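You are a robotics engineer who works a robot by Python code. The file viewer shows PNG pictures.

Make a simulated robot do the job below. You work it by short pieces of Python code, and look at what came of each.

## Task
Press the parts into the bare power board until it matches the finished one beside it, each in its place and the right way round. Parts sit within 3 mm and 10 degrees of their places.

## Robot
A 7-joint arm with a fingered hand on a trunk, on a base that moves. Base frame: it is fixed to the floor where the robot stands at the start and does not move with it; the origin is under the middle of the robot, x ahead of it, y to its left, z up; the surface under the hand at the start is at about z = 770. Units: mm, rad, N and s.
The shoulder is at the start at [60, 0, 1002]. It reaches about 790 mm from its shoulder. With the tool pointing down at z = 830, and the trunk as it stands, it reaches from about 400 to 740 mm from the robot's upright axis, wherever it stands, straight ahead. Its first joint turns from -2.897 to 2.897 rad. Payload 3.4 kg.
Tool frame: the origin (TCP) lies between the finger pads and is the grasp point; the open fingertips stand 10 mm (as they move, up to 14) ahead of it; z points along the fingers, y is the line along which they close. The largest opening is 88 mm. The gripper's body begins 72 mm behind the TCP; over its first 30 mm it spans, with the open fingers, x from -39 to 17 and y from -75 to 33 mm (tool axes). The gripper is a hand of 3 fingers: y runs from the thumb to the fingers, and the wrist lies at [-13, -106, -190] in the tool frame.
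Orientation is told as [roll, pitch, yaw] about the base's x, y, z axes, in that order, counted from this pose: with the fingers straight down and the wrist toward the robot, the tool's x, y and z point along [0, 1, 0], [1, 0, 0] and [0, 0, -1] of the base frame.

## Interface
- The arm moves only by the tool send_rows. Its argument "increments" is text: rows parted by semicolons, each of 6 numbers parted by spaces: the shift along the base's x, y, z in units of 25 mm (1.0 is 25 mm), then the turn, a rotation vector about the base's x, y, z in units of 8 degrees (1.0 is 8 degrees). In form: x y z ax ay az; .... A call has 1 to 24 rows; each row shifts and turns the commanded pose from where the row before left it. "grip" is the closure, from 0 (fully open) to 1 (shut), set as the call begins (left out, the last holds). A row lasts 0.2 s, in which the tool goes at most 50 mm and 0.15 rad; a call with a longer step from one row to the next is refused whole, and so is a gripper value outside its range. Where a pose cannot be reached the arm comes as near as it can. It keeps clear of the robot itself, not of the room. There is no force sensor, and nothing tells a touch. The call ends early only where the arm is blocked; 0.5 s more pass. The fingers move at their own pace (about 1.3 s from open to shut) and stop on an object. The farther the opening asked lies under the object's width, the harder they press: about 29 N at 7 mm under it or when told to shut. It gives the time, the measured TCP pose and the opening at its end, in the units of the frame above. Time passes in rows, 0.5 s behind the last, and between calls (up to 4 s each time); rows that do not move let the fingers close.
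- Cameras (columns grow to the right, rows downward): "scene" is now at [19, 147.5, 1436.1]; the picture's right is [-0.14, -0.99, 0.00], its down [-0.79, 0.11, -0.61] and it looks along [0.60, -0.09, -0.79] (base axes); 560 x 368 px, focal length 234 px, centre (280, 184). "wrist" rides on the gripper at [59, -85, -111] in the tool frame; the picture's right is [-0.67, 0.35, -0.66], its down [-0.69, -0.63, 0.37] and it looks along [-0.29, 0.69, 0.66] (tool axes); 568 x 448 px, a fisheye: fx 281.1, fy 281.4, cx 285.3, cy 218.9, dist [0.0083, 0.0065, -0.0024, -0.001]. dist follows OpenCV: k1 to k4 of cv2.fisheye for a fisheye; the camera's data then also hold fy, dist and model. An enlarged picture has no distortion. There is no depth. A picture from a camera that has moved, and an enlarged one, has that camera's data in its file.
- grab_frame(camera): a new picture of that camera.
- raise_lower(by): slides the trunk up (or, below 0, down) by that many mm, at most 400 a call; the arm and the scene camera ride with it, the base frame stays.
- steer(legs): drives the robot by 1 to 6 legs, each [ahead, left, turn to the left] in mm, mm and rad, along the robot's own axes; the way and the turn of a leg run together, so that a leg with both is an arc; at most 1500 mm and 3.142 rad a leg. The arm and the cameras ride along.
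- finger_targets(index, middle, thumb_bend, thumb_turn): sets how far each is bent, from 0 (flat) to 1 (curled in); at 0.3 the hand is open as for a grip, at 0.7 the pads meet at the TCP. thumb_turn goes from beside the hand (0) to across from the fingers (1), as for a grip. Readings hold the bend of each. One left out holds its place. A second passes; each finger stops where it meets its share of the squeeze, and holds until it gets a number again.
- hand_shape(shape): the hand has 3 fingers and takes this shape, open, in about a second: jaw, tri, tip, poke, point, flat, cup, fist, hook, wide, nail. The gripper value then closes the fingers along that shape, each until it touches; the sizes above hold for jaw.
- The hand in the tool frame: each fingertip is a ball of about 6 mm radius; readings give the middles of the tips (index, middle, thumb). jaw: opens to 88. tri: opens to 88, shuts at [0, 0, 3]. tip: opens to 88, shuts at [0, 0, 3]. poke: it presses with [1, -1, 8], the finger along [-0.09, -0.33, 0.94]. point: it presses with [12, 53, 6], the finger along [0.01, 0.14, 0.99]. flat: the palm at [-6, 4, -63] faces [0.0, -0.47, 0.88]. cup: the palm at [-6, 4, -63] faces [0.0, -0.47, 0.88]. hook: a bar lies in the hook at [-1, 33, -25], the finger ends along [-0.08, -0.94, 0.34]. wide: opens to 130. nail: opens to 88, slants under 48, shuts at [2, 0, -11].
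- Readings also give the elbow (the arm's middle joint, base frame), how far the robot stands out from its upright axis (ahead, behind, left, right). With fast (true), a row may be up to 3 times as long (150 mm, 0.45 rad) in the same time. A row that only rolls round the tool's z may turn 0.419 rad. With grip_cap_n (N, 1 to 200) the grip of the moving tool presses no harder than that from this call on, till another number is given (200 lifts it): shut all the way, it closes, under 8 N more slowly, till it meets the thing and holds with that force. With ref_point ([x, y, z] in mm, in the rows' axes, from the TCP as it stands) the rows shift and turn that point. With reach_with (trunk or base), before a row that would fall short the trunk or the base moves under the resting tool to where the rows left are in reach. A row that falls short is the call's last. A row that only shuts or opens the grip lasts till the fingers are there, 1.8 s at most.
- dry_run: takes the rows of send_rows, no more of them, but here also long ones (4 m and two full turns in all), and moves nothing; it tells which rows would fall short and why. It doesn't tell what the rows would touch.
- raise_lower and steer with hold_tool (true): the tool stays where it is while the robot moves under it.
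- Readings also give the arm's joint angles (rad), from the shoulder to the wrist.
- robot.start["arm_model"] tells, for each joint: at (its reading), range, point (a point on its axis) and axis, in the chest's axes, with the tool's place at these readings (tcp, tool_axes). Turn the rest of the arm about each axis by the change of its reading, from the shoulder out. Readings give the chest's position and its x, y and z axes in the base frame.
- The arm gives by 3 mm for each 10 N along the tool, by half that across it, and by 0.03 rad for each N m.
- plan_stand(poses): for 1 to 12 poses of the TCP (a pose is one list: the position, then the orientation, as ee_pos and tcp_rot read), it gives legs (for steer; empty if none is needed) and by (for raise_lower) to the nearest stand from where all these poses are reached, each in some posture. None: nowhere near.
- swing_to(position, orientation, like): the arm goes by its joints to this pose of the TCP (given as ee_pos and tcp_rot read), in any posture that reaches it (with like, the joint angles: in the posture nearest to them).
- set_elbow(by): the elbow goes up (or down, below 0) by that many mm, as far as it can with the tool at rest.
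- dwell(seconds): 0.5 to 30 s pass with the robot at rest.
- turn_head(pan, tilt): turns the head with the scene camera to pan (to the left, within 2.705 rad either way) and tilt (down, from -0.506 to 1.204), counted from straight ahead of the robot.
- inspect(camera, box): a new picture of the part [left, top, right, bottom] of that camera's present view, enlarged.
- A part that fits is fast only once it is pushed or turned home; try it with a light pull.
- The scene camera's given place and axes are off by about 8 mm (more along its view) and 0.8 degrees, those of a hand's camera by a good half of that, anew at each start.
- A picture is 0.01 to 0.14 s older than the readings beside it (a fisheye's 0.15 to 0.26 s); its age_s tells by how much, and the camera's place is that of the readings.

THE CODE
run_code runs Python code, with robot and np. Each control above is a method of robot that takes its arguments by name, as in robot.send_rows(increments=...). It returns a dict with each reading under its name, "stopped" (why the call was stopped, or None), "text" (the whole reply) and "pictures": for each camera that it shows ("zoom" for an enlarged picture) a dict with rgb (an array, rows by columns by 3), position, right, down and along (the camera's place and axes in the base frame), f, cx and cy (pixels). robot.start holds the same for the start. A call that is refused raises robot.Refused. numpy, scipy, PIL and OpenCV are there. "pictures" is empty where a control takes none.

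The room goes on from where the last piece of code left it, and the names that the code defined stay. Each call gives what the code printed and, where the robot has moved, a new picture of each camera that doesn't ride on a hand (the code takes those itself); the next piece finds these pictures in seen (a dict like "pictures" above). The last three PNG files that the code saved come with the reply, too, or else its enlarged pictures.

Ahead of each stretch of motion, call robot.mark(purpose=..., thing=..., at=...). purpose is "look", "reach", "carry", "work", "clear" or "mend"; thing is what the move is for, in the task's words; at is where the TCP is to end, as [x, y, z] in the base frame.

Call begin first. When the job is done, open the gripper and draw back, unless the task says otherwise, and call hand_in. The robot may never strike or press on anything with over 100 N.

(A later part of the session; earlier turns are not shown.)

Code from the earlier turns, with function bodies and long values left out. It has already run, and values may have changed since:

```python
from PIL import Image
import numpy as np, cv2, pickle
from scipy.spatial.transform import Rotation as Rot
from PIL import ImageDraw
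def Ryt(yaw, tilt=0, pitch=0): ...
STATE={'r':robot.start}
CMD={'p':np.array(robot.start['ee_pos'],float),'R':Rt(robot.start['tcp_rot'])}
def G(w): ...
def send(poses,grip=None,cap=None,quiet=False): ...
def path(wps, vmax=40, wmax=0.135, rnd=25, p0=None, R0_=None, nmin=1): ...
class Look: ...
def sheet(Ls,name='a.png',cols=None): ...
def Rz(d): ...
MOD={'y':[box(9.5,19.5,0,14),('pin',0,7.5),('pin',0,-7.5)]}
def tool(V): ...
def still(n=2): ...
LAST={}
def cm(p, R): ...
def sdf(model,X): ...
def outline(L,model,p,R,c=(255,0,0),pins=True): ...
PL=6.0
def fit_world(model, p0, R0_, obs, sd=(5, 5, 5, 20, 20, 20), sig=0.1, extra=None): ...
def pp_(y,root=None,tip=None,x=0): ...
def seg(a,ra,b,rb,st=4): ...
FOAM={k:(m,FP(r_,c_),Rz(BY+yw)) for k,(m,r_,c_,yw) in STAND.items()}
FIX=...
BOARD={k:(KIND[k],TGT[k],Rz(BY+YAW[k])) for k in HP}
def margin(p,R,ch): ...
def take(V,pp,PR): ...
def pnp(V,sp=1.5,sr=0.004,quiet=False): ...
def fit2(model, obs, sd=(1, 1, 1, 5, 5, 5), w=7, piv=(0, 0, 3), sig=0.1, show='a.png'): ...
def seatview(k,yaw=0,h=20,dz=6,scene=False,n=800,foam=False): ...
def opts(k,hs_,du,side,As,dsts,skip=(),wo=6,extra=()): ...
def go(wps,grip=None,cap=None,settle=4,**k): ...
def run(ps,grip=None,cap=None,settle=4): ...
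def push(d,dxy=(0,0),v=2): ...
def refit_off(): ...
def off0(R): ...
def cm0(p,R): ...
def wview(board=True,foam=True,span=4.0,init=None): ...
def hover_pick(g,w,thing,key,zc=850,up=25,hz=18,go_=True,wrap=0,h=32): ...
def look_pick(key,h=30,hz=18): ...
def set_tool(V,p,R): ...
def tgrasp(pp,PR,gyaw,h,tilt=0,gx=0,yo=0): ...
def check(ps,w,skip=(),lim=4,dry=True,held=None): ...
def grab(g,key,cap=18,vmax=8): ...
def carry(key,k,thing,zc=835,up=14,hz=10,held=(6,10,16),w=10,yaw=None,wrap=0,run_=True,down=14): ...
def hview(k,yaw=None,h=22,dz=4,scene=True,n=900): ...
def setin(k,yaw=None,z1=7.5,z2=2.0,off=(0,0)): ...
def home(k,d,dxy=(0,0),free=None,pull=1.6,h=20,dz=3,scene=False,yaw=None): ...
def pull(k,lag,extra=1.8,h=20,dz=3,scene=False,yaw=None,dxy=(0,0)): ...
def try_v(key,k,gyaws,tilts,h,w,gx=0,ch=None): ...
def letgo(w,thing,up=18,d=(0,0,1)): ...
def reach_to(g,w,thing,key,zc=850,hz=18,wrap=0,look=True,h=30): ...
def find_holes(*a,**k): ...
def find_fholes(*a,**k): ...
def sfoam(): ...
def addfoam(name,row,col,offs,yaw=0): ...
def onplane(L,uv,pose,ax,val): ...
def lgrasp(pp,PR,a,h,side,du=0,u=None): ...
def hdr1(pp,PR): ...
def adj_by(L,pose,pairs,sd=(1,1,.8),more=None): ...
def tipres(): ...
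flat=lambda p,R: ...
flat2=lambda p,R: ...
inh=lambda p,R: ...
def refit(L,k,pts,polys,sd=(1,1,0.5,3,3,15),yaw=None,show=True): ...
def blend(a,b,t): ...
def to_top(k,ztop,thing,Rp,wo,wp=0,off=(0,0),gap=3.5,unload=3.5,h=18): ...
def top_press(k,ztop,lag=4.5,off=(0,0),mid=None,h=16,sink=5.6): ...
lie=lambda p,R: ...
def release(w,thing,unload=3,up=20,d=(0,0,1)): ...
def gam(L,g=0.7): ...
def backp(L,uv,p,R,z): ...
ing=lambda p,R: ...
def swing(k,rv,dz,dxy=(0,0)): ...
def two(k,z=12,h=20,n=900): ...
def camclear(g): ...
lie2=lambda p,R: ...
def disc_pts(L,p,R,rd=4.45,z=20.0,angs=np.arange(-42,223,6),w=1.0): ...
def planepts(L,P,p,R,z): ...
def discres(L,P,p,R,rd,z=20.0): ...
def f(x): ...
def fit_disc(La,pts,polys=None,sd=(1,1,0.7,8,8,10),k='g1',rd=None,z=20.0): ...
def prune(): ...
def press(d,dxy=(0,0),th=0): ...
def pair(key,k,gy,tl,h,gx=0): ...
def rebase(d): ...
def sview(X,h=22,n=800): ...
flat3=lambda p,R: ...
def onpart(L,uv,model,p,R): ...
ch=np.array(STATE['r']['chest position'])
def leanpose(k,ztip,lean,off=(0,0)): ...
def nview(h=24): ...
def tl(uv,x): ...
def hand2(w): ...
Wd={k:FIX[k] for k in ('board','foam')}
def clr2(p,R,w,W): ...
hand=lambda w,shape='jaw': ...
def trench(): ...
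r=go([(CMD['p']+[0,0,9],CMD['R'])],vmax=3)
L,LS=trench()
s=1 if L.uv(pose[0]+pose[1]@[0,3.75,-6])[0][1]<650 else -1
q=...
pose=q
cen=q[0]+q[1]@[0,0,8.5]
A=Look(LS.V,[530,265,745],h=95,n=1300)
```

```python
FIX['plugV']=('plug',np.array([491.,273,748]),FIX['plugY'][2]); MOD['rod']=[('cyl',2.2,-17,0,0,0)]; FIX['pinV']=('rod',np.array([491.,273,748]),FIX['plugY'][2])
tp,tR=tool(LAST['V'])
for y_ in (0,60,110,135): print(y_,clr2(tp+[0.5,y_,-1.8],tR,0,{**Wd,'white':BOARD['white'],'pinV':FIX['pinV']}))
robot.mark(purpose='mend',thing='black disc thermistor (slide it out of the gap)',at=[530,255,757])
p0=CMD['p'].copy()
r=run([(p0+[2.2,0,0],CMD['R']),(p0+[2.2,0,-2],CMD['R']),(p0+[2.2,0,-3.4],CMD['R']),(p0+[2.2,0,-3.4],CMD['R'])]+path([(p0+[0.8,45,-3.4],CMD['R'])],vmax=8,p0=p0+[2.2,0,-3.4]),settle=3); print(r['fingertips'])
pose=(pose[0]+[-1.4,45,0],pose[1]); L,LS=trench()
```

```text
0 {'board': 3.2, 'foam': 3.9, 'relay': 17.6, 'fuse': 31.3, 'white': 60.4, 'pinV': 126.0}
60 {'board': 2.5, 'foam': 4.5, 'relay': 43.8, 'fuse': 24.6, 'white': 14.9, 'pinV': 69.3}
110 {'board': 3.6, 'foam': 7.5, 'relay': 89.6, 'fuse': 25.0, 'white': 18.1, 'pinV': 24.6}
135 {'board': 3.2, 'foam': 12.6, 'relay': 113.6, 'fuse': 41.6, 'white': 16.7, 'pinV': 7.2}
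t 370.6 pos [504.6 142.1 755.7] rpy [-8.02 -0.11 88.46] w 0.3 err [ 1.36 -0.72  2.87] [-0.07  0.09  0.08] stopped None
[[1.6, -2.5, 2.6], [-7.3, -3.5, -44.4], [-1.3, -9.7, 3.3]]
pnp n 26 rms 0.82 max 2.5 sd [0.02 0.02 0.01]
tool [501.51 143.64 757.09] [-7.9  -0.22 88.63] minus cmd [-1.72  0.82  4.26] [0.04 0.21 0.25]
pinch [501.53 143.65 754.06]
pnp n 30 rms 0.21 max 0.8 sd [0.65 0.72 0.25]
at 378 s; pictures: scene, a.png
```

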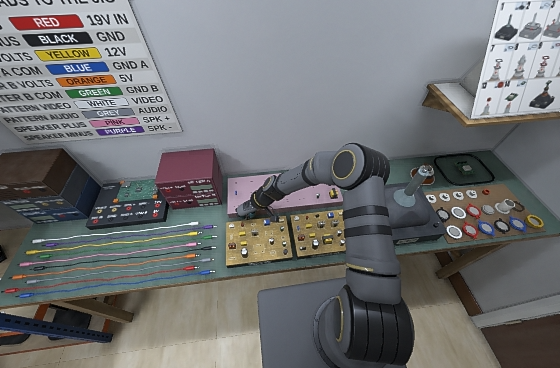

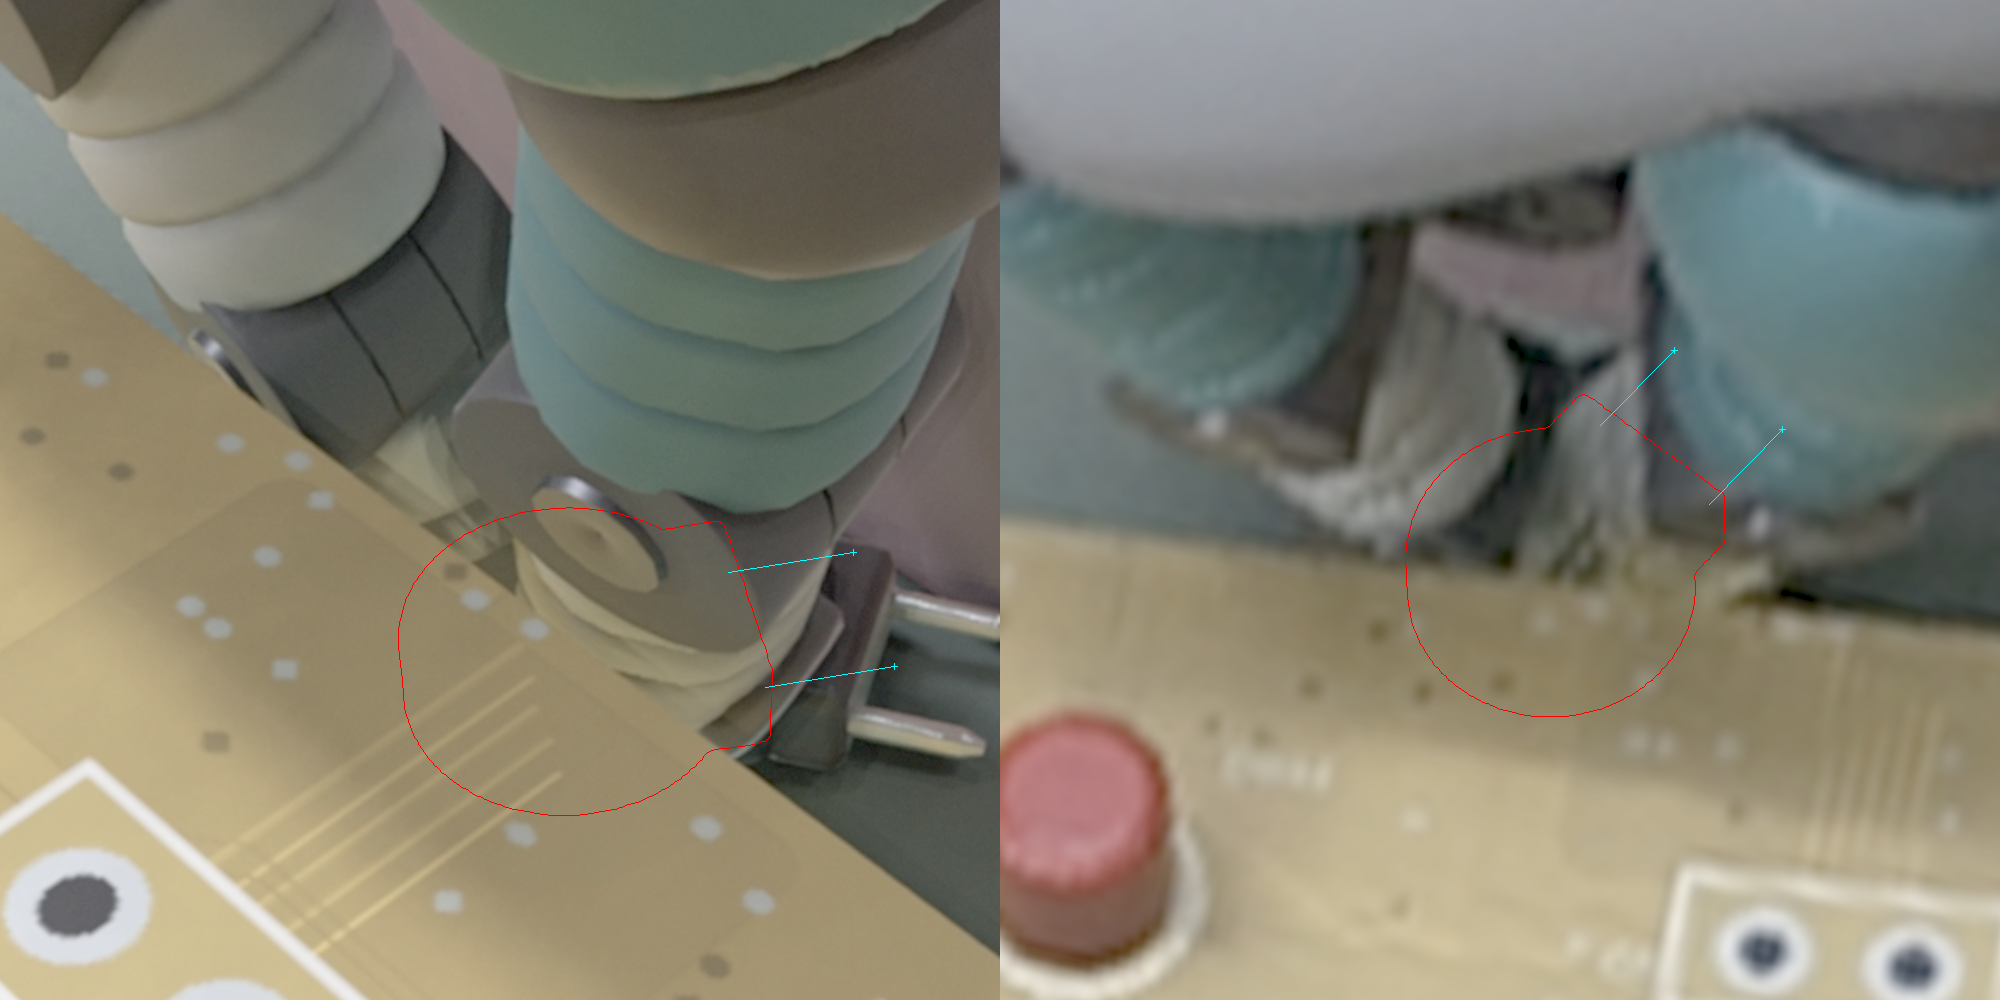

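```python
def pinfit(L,t1,t2,sd=(6,6,0.2,1,1,30)):
    best=None
    for s in (1,-1):
        q=fit_world(MOD['ntc'],*pose,[(L,pp_(3.75*s,tip=t1)+pp_(-3.75*s,tip=t2),None)],sd=sd)
        e=np.linalg.norm(q[1]-pose[1])
        if best is None or e<best[0]: best=(e,q)
    q=best[1]; print('centre',q[0]+q[1]@[0,0,8.5],'heading',np.degrees(np.arctan2(-q[1][1,2],-q[1][0,2]))); return q
r=go([(CMD['p']+[1.5,75,-0.2],CMD['R'])],vmax=9,settle=3); print(r['fingertips'])
pose=(pose[0]+[0,71,0],Rz(-25)@pose[1])
V=wview(); tp,tR=tool(V); L=Look(V,tp+[3,-9,-8],h=26,n=1000); L.im=gam(L,0.55); L.d=ImageDraw.Draw(L.im); outline(L,MOD['ntc'],*pose); sheet([L])
```

```text
t 382.8 pos [506.2 216.9 755. ] rpy [-8.02 -0.11 88.46] w 0.3 err [ 1.46 -0.92  2.37] [-0.07  0.09  0.08] stopped None
[[2.1, 1.1, 3.0], [-7.2, -3.4, -40.6], [-1.2, -8.4, 2.7]]
pnp n 16 rms 0.73 max 2.3 sd [0.03 0.03 0.02]
tool [503.4  219.24 756.11] [-7.89 -0.3  88.64] minus cmd [-1.34  1.42  3.49] [0.12 0.22 0.26]
at 384 s; pictures: scene, a.png
```

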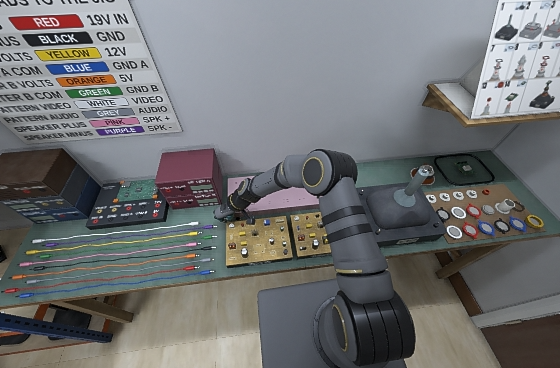

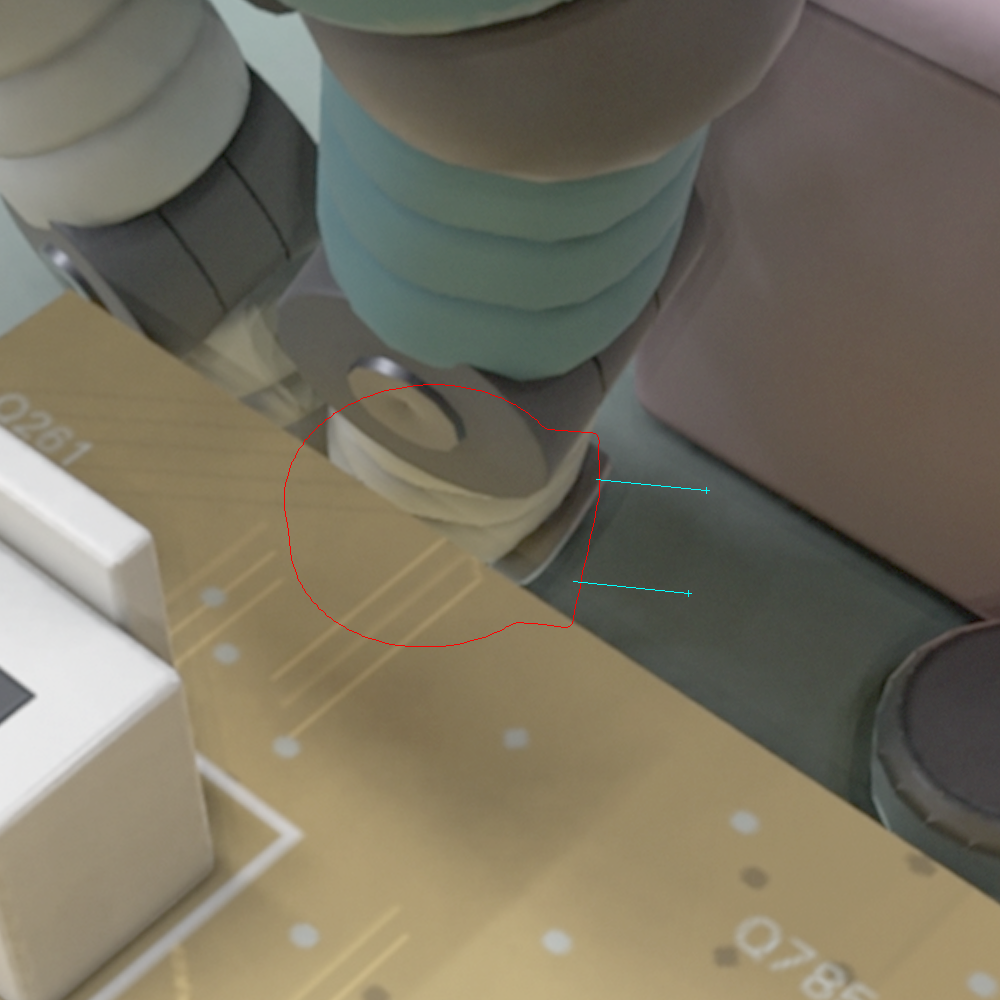

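```python
L=Look(V,[510,172,745],h=26,n=1000); gam(L,0.55).save('a.png')
```

```text
at 384 s; pictures: a.png
```

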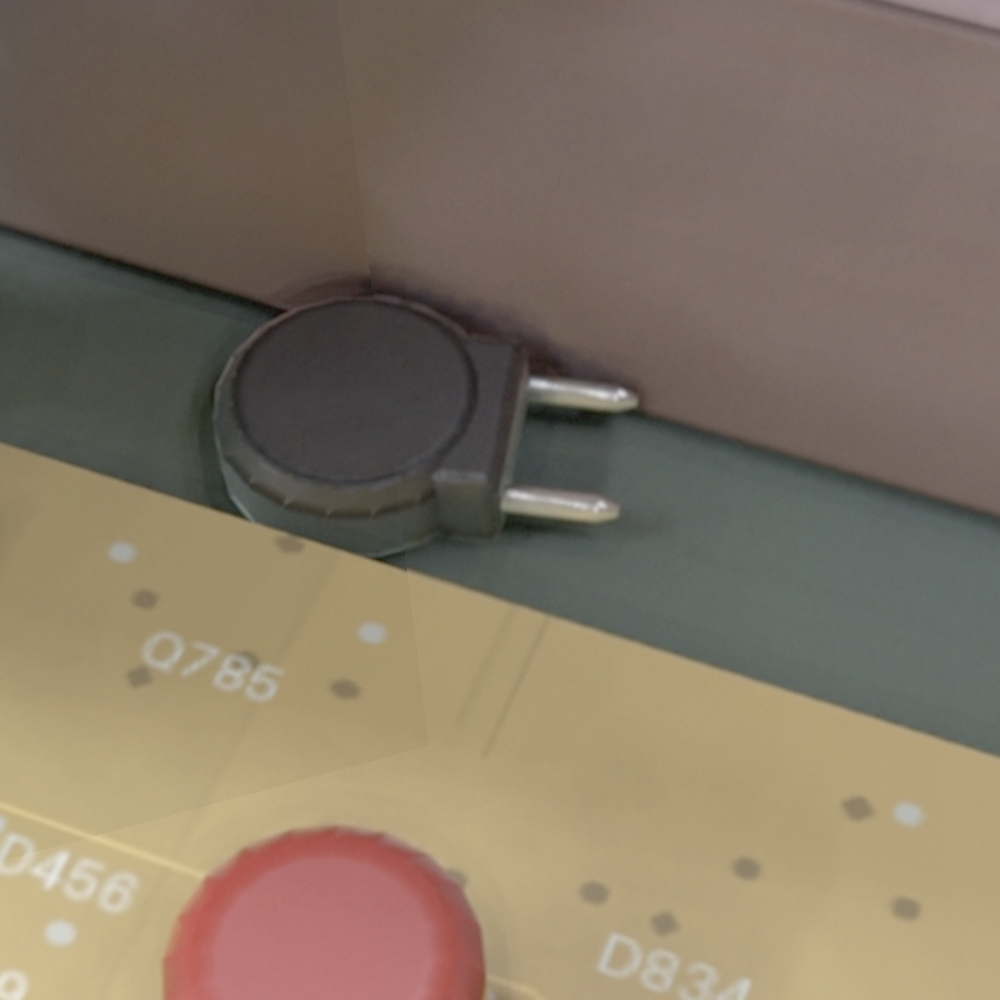

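```python
pose=(pose[0]+[5,-35,0],Rz(-18)@pose[1]); pose=pinfit(L,(640,402),(621,511),sd=(10,10,0.2,1,1,40)); cen=pose[0]+pose[1]@[0,0,8.5]; mid_=pose[0]+pose[1]@[0,0,8.0]
Rg=Ryt(91,-14); pc=np.r_[mid_[0]-1.0,mid_[1],752.3]; g=(pc-Rg@[0.4,0,3],Rg)
Wd2={**Wd,'white':BOARD['white'],'pinV':FIX['pinV'],'plugV':FIX['plugV'],'meter':FIX['meter']}
for d in [(0,0),(0.3,25),(0.6,55),(2,62),(7,69),(13,75)]: print(d,clr2(g[0]+[d[0],d[1],0.7],Rg,9,Wd2))
```

```text
p [514.08 172.52 744.74] z [-0.2   0.98 -0.01] y [ 0.98  0.2  -0.01] rms 0.12 sd [0.25 0.11 0.2  1.   0.92 1.43]
p [516.42 160.75 744.73] z [ 0.19 -0.98 -0.01] y [-0.98 -0.19 -0.01] rms 1.47 sd [0.24 0.11 0.2  0.97 1.   1.43]
centre [512.41 180.85 744.69] heading -78.64089587485421
(0, 0) {'board': 7.2, 'foam': 0.4, 'relay': 63.0, 'fuse': 24.8, 'white': 17.3, 'pinV': 48.2, 'plugV': 61.5, 'meter': 73.1}
(0.3, 25) {'board': 11.3, 'foam': 0.5, 'relay': 86.0, 'fuse': 27.1, 'white': 26.0, 'pinV': 27.6, 'plugV': 39.4, 'meter': 65.6}
(0.6, 55) {'board': 11.3, 'foam': 3.6, 'relay': 114.6, 'fuse': 44.3, 'white': 22.1, 'pinV': 12.6, 'plugV': 15.7, 'meter': 64.7}
(2, 62) {'board': 12.8, 'foam': 5.4, 'relay': 121.7, 'fuse': 50.5, 'white': 24.5, 'pinV': 13.7, 'plugV': 12.5, 'meter': 63.3}
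(7, 69) {'board': 18.8, 'foam': 7.1, 'relay': 129.6, 'fuse': 58.8, 'white': 31.0, 'pinV': 18.1, 'plugV': 14.5, 'meter': 58.3}
(13, 75) {'board': 25.8, 'foam': 10.6, 'relay': 136.9, 'fuse': 66.8, 'white': 38.4, 'pinV': 23.8, 'plugV': 19.8, 'meter': 52.3}
at 384 s; pictures: none, as the robot has not moved
```

```python
def handN(w):
    t=w/2+6
    S=[seg((2,t,-10.7),6,(3,t+13,-13),6.5,3),seg((3,t+13,-13),6.5,(5.5,32.5+0.55*(t-4),-29-0.2*(t-4)),7.6),seg((5.5,32.5+0.55*(t-4),-29-0.2*(t-4)),7.6,(8.6,26,-66),8.5)]
    S+=[seg((-12,26,-66),8.5,(-11,25,-26),7.6),seg((-11,25,-26),7.6,(-9,3,-26),6.8)]
    S+=[seg((1.3,-t,-11),6.8,(1,-t-17.5,-15),8.5,3),seg((1,-t-17.5,-15),8.5,(0,-32-0.5*(t-4),-44),9.5),seg((0,-32-0.5*(t-4),-44),9.5,(0,-27,-60),15),seg((-3,10,-72),20,(-8,-25,-92),26,8),seg((-8,-25,-92),26,(-11,-52,-117),33,8),seg((-11,-52,-117),33,(-13,-106,-190),48,10),seg((55,-81,-109),19,(58,-88,-122),19)]
    return np.concatenate(S)
def clrN(p,R,w,W,lim=99):
    S=handN(w); X=p+S[:,:3]@R.T; o={k:round(float((sdf(MOD[m],(X-pp)@PR)-S[:,3]).min()),1) for k,(m,pp,PR) in W.items()}; return {k:v for k,v in o.items() if v<lim}
for c_ in [(524,254),(530,247),(530,240),(526,243),(522,240)]:
    print(c_,[ (y_,min(clrN(np.r_[c_,741.8+7]-Ryt(y_,0)@[1.5,0,-10.5],Ryt(y_,0),26,Wd2).items(),key=lambda t:t[1])) for y_ in (-5,10,25,40)])
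print([np.round(margin(np.r_[528,243,738.],Ryt(y_,0),ch)[:2],2) for y_ in (-5,10,25,40)])
```

```text
(524, 254) [(-5, ('pinV', -5.9)), (10, ('pinV', 0.3)), (25, ('pinV', 7.9)), (40, ('board', 4.8))]
(530, 247) [(-5, ('pinV', -1.2)), (10, ('pinV', 7.8)), (25, ('board', 6.1)), (40, ('board', 5.2))]
(530, 240) [(-5, ('pinV', 5.3)), (10, ('board', 7.1)), (25, ('board', 0.8)), (40, ('board', 4.4))]
(526, 243) [(-5, ('pinV', 2.3)), (10, ('board', 9.5)), (25, ('board', 0.8)), (40, ('board', 0.4))]
(522, 240) [(-5, ('pinV', 5.7)), (10, ('board', 6.5)), (25, ('board', -2.8)), (40, ('board', -3.4))]
[array([0. , 0.9]), array([0.  , 0.97]), array([0., 1.]), array([0., 1.])]
at 384 s; pictures: none, as the robot has not moved
```

```python
print(MOD['ntc']); print(MOD['var']); print(pose); print(Wd.keys(),Wd2.keys()); print(PL)
L,LS=trench()
```

```text
[('disc', 7.55, 6, 8.5, 1.3), ('box', 5, 10, 0, 3.5, 0, 0, 0.4), ('pin', 0, 3.75), ('pin', 0, -3.75)]
[('disc', 8, 5, 9.5, 1.5), ('box', 4, 11, 0, 3.5, 0, 0, 0.5), ('pin', 0, 3.75), ('pin', 0, -3.75)]
(array([514.08, 172.52, 744.74]), array([[ 0.01,  0.98, -0.2 ],
       [ 0.01,  0.2 ,  0.98],
       [ 1.  , -0.01, -0.01]]))
dict_keys(['board', 'foam', 'relay', 'fuse']) dict_keys(['board', 'foam', 'relay', 'fuse', 'white', 'pinV', 'plugV', 'meter'])
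6.0
pnp n 16 rms 0.77 max 2.1 sd [0.03 0.03 0.02]
tool [503.42 219.24 756.11] [-7.89 -0.29 88.64] minus cmd [-1.31  1.42  3.48] [0.11 0.22 0.27]
pinch [503.44 219.25 753.08]
pnp n 26 rms 0.20 max 0.8 sd [0.75 0.81 0.27]
at 384 s; pictures: a.png
```

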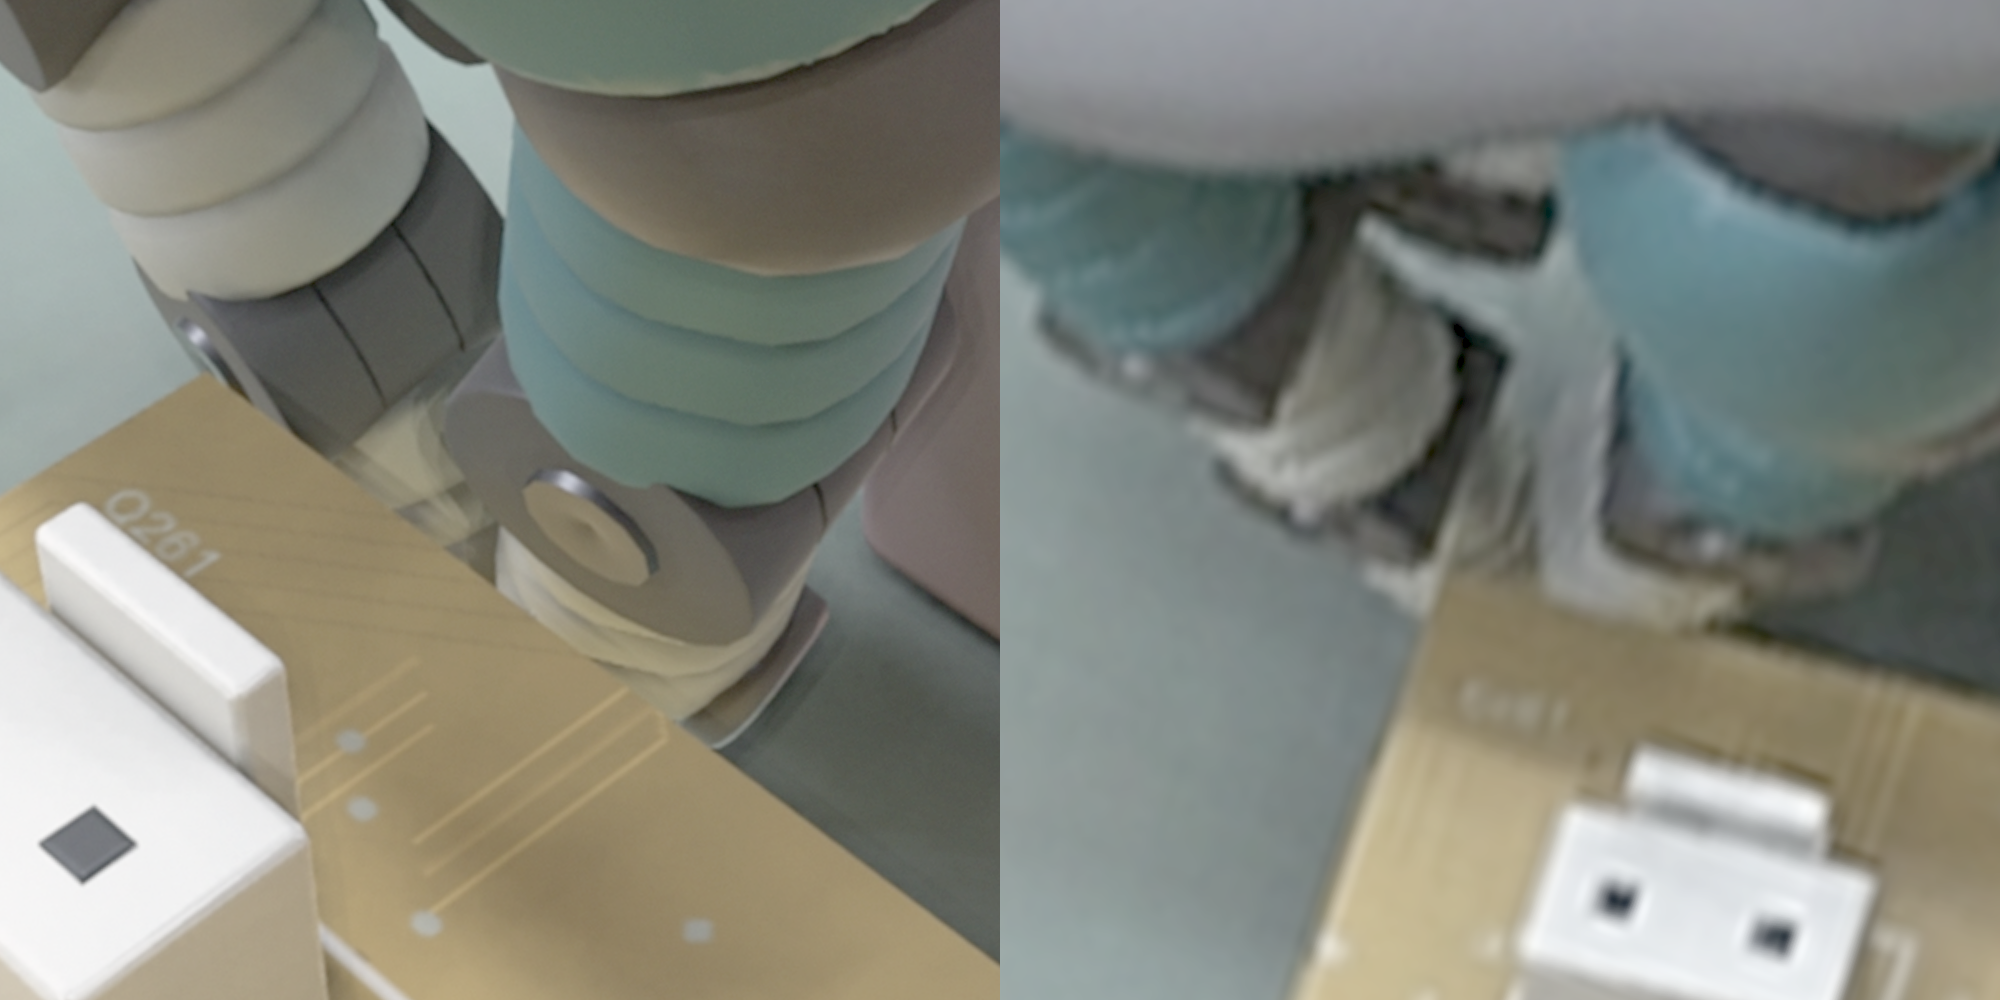

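```python
V=L.V
c_=pose[0]+pose[1]@[0,0,8.5]
La=Look(V,c_,h=30,n=1000); La.im=gam(La,0.5); La.d=ImageDraw.Draw(La.im); outline(La,MOD['ntc'],*pose)
Lb=Look(LS.V,c_+[0,20,0],h=80,n=1000); Lb.im=gam(Lb,0.6); Lb.d=ImageDraw.Draw(Lb.im); outline(Lb,MOD['ntc'],*pose)
sheet([La,Lb])
a=robot.grab_frame(camera='wrist')['pictures']['wrist']['rgb']; b=robot.grab_frame(camera='scene')['pictures']['scene']['rgb']
I=Image.new('RGB',(1136+1120,896)); I.paste(Image.fromarray(a).resize((1136,896),Image.LANCZOS),(0,0)); I.paste(Image.fromarray(b).resize((1120,736),Image.LANCZOS),(1136,0)); I.save('b.png')
for k,v in Wd2.items(): print(k,MOD[v[0]],v[1],np.degrees(Rot.from_matrix(v[2]).as_rotvec()))
```

```text
board [('box', 154, 214, 0, 30, 0, 0)] [409.4 110.5 742. ] [ 0.    0.   -0.75]
foam [('box', 168, 436, 0, 35, 0, 0)] [600.71  -7.65 741.89] [ 0.    0.   -0.75]
relay [('box', 16, 20, 0, 16, 0, 0, 0.7), ('pin', 5, 6), ('pin', -5, 6), ('pin', 0, -7)] [462.1   74.25 771.97] [ 0.    0.   -0.75]
fuse [('cyl', 5, 0, 10, 0, 0, 1.2), ('pin', 0, 2.75), ('pin', 0, -2.75)] [466.26 160.26 771.97] [ 0.    0.   -0.75]
white [('box', 9, 16, 0, 11, 0, 0), ('box', 1.5, 9, 3, 14, 5.25, 0), ('pin', 0, 4), ('pin', 0, -4)] [465.78 198.3  771.97] [ 0.    0.   -0.75]
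pinV [('cyl', 2.2, -17, 0, 0, 0)] [491. 273. 748.] [-90.  -0.  -0.]
plugV [('cyl', 6, 0, 27, 0, 0), ('cyl', 3.3, 27, 37, 0, 0)] [491. 273. 748.] [-90.  -0.  -0.]
meter [('box', 150, 190, 0, 166, 0, 0)] [663. 335. 742.] [0. 0. 0.]
at 384 s; pictures: a.png
```

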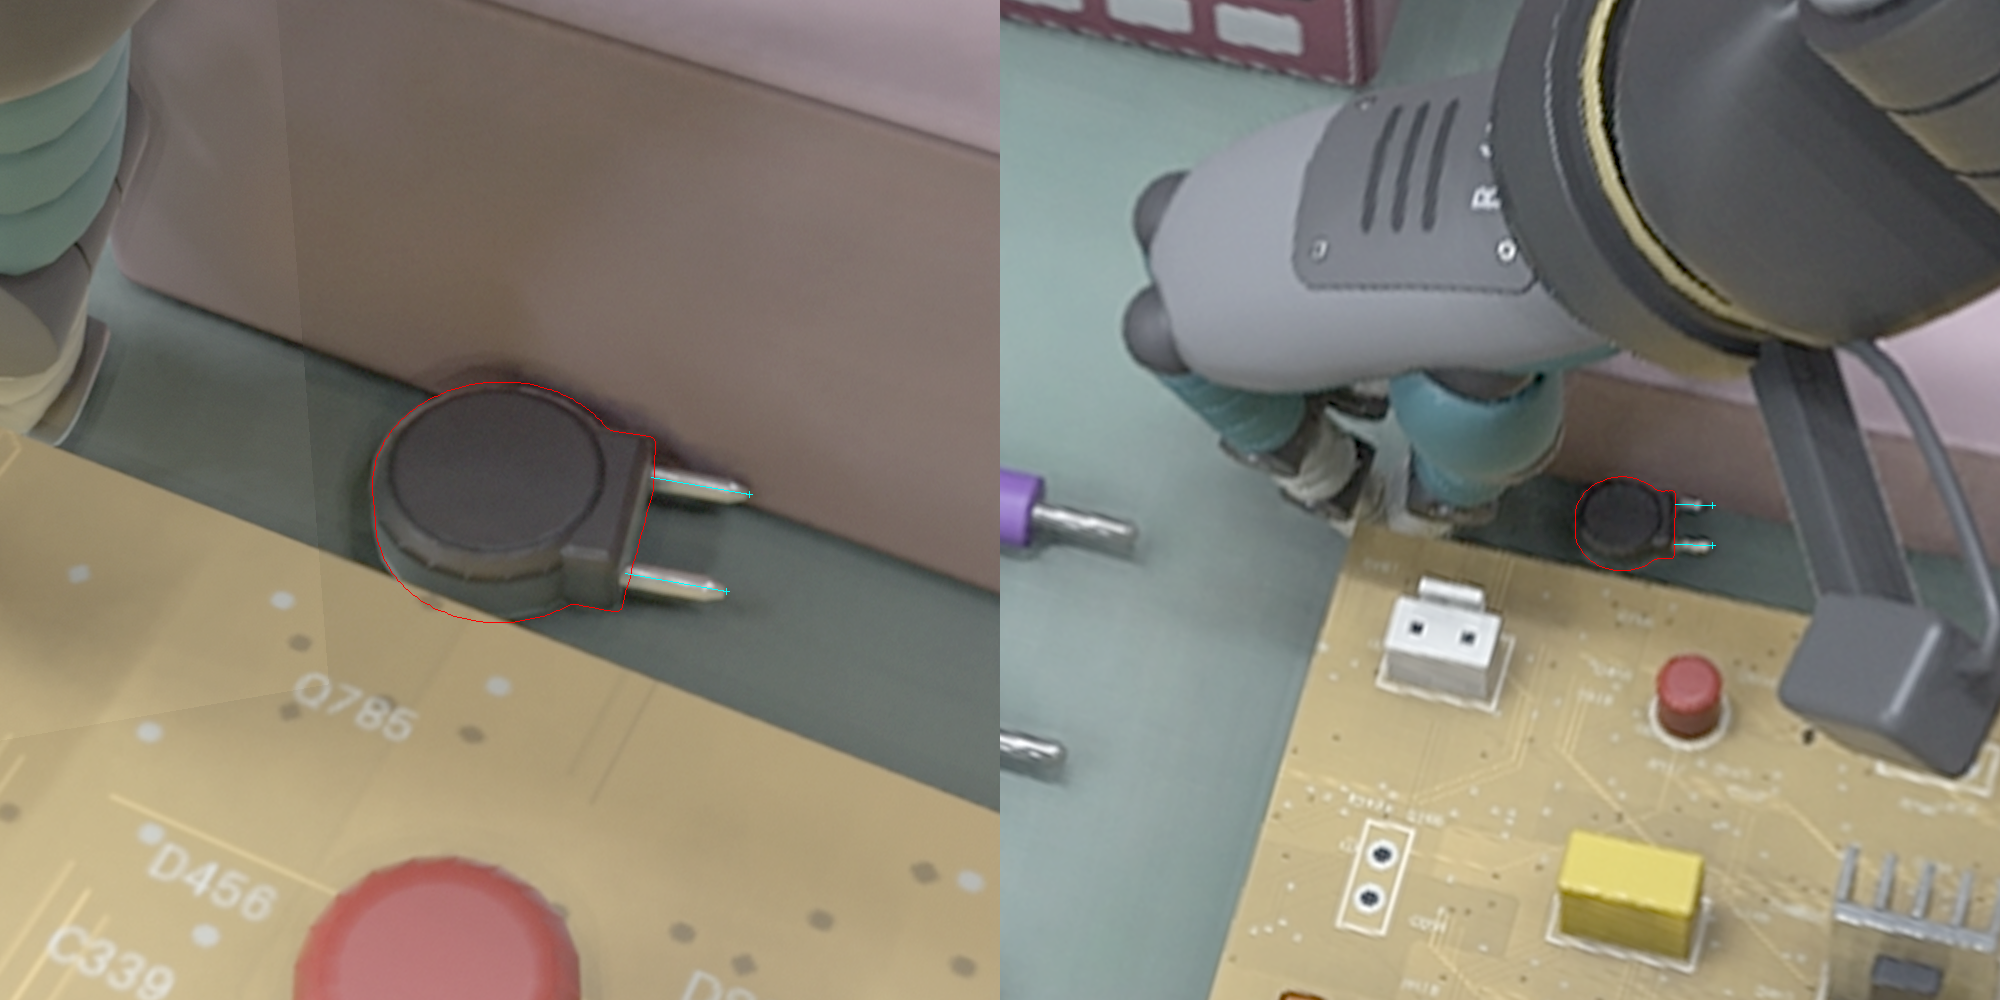

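```python
FOAM['ntcL']=('ntc',)+tuple(pose)
c_=pose[0]+pose[1]@[0,0,8.5]; print(c_)
Rg=Ryt(91,-14)
W3={**Wd2,'ntc':FOAM['ntcL']}
def pin_(x,y,z,R=Rg): return np.array([x,y,z])-R@[0.4,0,3]
for w in (9,11,13,15):
  for z in (758,752.3,751,750):
    p=pin_(c_[0]-1.8,180.4,z); print(w,z,clr2(p,Rg,w,W3))
print()
for y in (190,200,210,215,220,230,240): print(y,clr2(pin_(c_[0]-1.8,y,752.3),Rg,10,Wd2))
print(STATE['r']['fingertips'],STATE['r'].keys())
```

```text
[512.41 180.85 744.69]
9 758 {'board': 8.4, 'foam': 1.3, 'relay': 63.7, 'fuse': 25.0, 'white': 18.4, 'pinV': 50.3, 'plugV': 63.5, 'meter': 73.9, 'ntc': 4.6}
9 752.3 {'board': 6.1, 'foam': 0.6, 'relay': 62.6, 'fuse': 23.8, 'white': 16.3, 'pinV': 47.7, 'plugV': 61.1, 'meter': 73.9, 'ntc': -0.9}
9 751 {'board': 5.5, 'foam': -0.3, 'relay': 62.3, 'fuse': 23.6, 'white': 15.7, 'pinV': 47.1, 'plugV': 60.6, 'meter': 73.9, 'ntc': -2.0}
9 750 {'board': 5.0, 'foam': -1.0, 'relay': 62.1, 'fuse': 23.3, 'white': 15.3, 'pinV': 46.6, 'plugV': 60.3, 'meter': 73.9, 'ntc': -2.9}
11 758 {'board': 8.4, 'foam': 1.3, 'relay': 63.3, 'fuse': 25.1, 'white': 18.5, 'pinV': 50.1, 'plugV': 63.3, 'meter': 73.9, 'ntc': 4.8}
11 752.3 {'board': 6.1, 'foam': 0.6, 'relay': 62.3, 'fuse': 23.9, 'white': 16.3, 'pinV': 47.5, 'plugV': 60.9, 'meter': 73.9, 'ntc': -0.4}
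11 751 {'board': 5.5, 'foam': -0.3, 'relay': 62.1, 'fuse': 23.7, 'white': 15.8, 'pinV': 46.9, 'plugV': 60.4, 'meter': 73.9, 'ntc': -1.5}
11 750 {'board': 5.0, 'foam': -1.0, 'relay': 61.9, 'fuse': 23.4, 'white': 15.4, 'pinV': 46.5, 'plugV': 60.1, 'meter': 73.9, 'ntc': -2.2}
13 758 {'board': 8.4, 'foam': 1.3, 'relay': 62.9, 'fuse': 25.2, 'white': 18.5, 'pinV': 49.9, 'plugV': 63.1, 'meter': 73.9, 'ntc': 5.1}
13 752.3 {'board': 6.1, 'foam': 0.6, 'relay': 62.0, 'fuse': 24.1, 'white': 16.4, 'pinV': 47.3, 'plugV': 60.7, 'meter': 73.9, 'ntc': 0.1}
13 751 {'board': 5.6, 'foam': -0.3, 'relay': 61.8, 'fuse': 23.8, 'white': 15.8, 'pinV': 46.7, 'plugV': 60.3, 'meter': 73.9, 'ntc': -0.8}
13 750 {'board': 5.1, 'foam': -1.0, 'relay': 61.6, 'fuse': 23.4, 'white': 15.5, 'pinV': 46.3, 'plugV': 59.9, 'meter': 73.9, 'ntc': -1.5}
15 758 {'board': 8.5, 'foam': 1.3, 'relay': 62.6, 'fuse': 25.4, 'white': 18.6, 'pinV': 49.7, 'plugV': 63.0, 'meter': 73.9, 'ntc': 5.5}
15 752.3 {'board': 6.1, 'foam': 0.6, 'relay': 61.6, 'fuse': 24.2, 'white': 16.4, 'pinV': 47.1, 'plugV': 60.6, 'meter': 73.9, 'ntc': 0.8}
15 751 {'board': 5.7, 'foam': -0.3, 'relay': 61.5, 'fuse': 24.0, 'white': 15.9, 'pinV': 46.5, 'plugV': 60.1, 'meter': 73.9, 'ntc': -0.1}
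15 750 {'board': 5.1, 'foam': -1.0, 'relay': 61.3, 'fuse': 23.5, 'white': 15.5, 'pinV': 46.1, 'plugV': 59.7, 'meter': 73.9, 'ntc': -0.7}

190 {'board': 6.1, 'foam': 1.0, 'relay': 71.1, 'fuse': 23.0, 'white': 20.1, 'pinV': 39.3, 'plugV': 52.3, 'meter': 70.3}
200 {'board': 10.1, 'foam': 1.6, 'relay': 80.4, 'fuse': 24.3, 'white': 26.1, 'pinV': 31.0, 'plugV': 43.5, 'meter': 67.7}
210 {'board': 10.0, 'foam': 1.7, 'relay': 89.8, 'fuse': 27.5, 'white': 23.0, 'pinV': 23.1, 'plugV': 34.8, 'meter': 66.4}
215 {'board': 9.9, 'foam': 1.8, 'relay': 94.5, 'fuse': 29.9, 'white': 21.5, 'pinV': 19.5, 'plugV': 30.5, 'meter': 66.2}
220 {'board': 9.8, 'foam': 1.8, 'relay': 99.3, 'fuse': 32.6, 'white': 20.6, 'pinV': 16.3, 'plugV': 26.4, 'meter': 66.2}
230 {'board': 9.7, 'foam': 3.5, 'relay': 108.9, 'fuse': 39.2, 'white': 20.4, 'pinV': 11.7, 'plugV': 18.4, 'meter': 66.2}
240 {'board': 9.6, 'foam': 6.6, 'relay': 118.5, 'fuse': 46.6, 'white': 21.1, 'pinV': 10.8, 'plugV': 11.5, 'meter': 66.2}
[[2.1, 1.1, 3.0], [-7.2, -3.4, -40.6], [-1.2, -8.4, 2.7]] dict_keys(['stopped', 'text', 'clock', 'ee_pos', 'tcp_rot', 'gripper_width', 'shape', 'bend', 'fingertips', 'joint angles', 'elbow', "joints allow a turn about the tool's z of", 'trunk travel left (down, up)', 'robot x, y, heading', 'stands out', 'chest position', 'chest axes', 'head pan, tilt', 'pictures'])
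at 384 s; pictures: none, as the robot has not moved
```

```python
tp,tR=tool(LAST['V'])
a=cm(tp+[0.5,-3,6],tR); b=cm(pin_(c_[0]-2.2,180.2,758.5),Rg)
ps=path([a,b],vmax=9,wmax=0.06,rnd=4)
o=tp-CMD['p']
print([min(clr2(p+o,R,8,W3).items(),key=lambda t:t[1]) for p,R in ps])
robot.mark(purpose='mend',thing='fallen thermistor: straddle it to slide it out of the gap',at=list(pin_(c_[0]-2.0,180.4,751.8)))
r=run(ps,grip=G(10),cap=10); print(r['fingertips'])
L,LS=trench()
```

```text
[('board', 5.3), ('board', 6.6), ('foam', 6.8), ('ntc', 4.8), ('foam', 3.7), ('foam', 2.4), ('foam', 1.8)]
t 386.6 pos [512.5 177.8 760.8] rpy [-14.27   0.29  90.93] w 8.8 err [ 1.32 -0.98  2.78] [-0.17 -0.05  0.19] stopped None
[[0.7, 11.3, 3.8], [-6.7, -2.7, -39.8], [0.2, -11.7, 3.2]]
pnp n 16 rms 0.84 max 3.4 sd [0.03 0.03 0.01]
tool [510.05 180.35 761.14] [-14.27   0.21  90.99] minus cmd [-1.13  1.57  3.11] [-0.1  -0.06  0.25]
pinch [510.4  180.34 758.13]
pnp n 27 rms 0.17 max 0.7 sd [0.68 0.75 0.25]
at 387 s; pictures: scene, a.png
```

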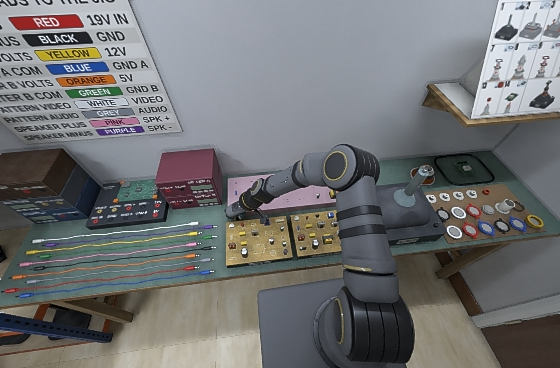

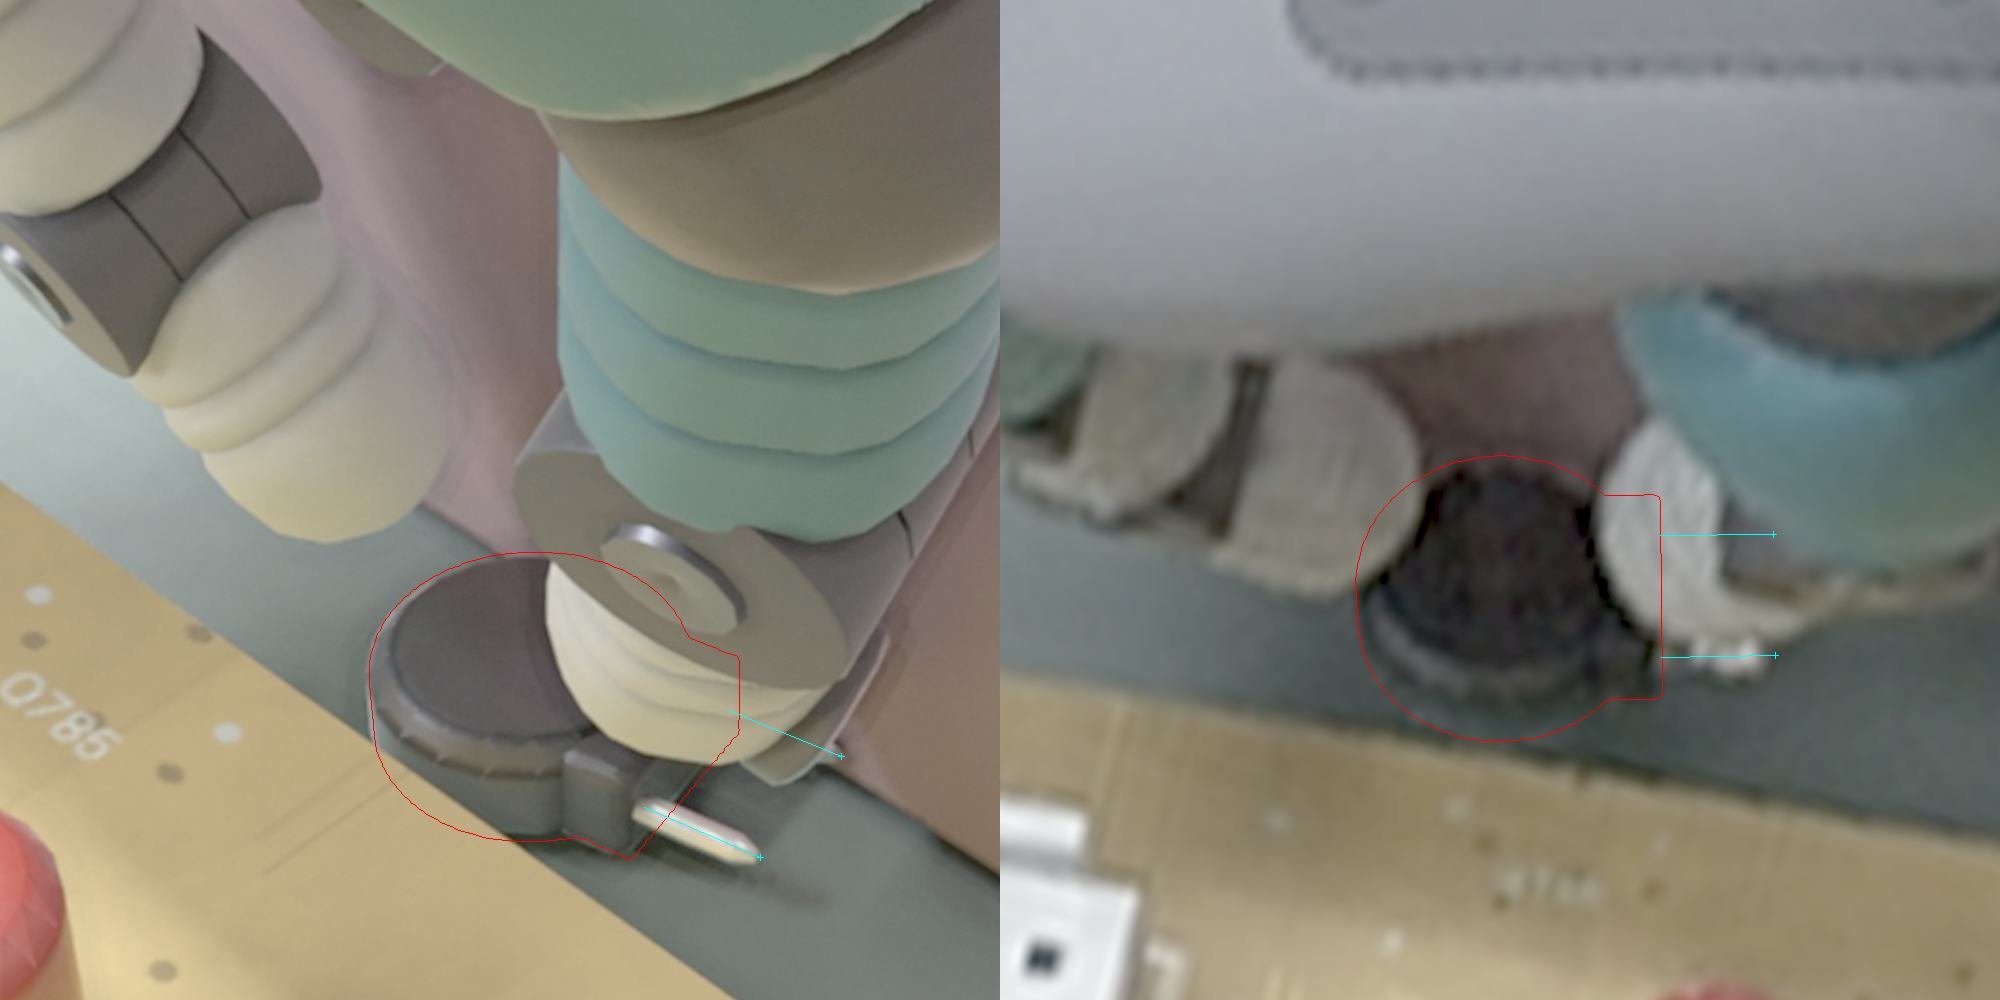

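```python
a=cm(pin_(510.7,180.4,751.3),Rg); b=cm(pin_(510.7,200.4,751.3),Rg)
robot.mark(purpose='mend',thing='fallen thermistor: slide it out of the gap',at=list(pin_(528,246,751.3)))
ps=path([a],vmax=3.5)+path([b],vmax=5,p0=a[0],R0_=a[1])
r=run(ps); print(r['fingertips'])
pose_old=pose; pose=(pose[0]+[0,20,0],pose[1])
L,LS=trench()
```

```text
t 390.0 pos [512.2 198.6 753.5] rpy [-13.92   0.    90.87] w 10.9 err [ 0.7  -0.23  2.3 ] [-0.1   0.02  0.13] stopped None
[[0.6, 6.0, 2.7], [-7.3, -3.0, -44.4], [-0.8, -8.7, 1.6]]
pnp n 16 rms 0.80 max 2.8 sd [0.03 0.03 0.01]
tool [509.74 200.34 754.82] [-13.91  -0.22  90.98] minus cmd [-1.75  1.51  3.63] [0.12 0.04 0.24]
pinch [510.08 200.36 751.82]
pnp n 25 rms 0.17 max 0.7 sd [0.76 0.81 0.27]
at 390 s; pictures: scene, a.png
```

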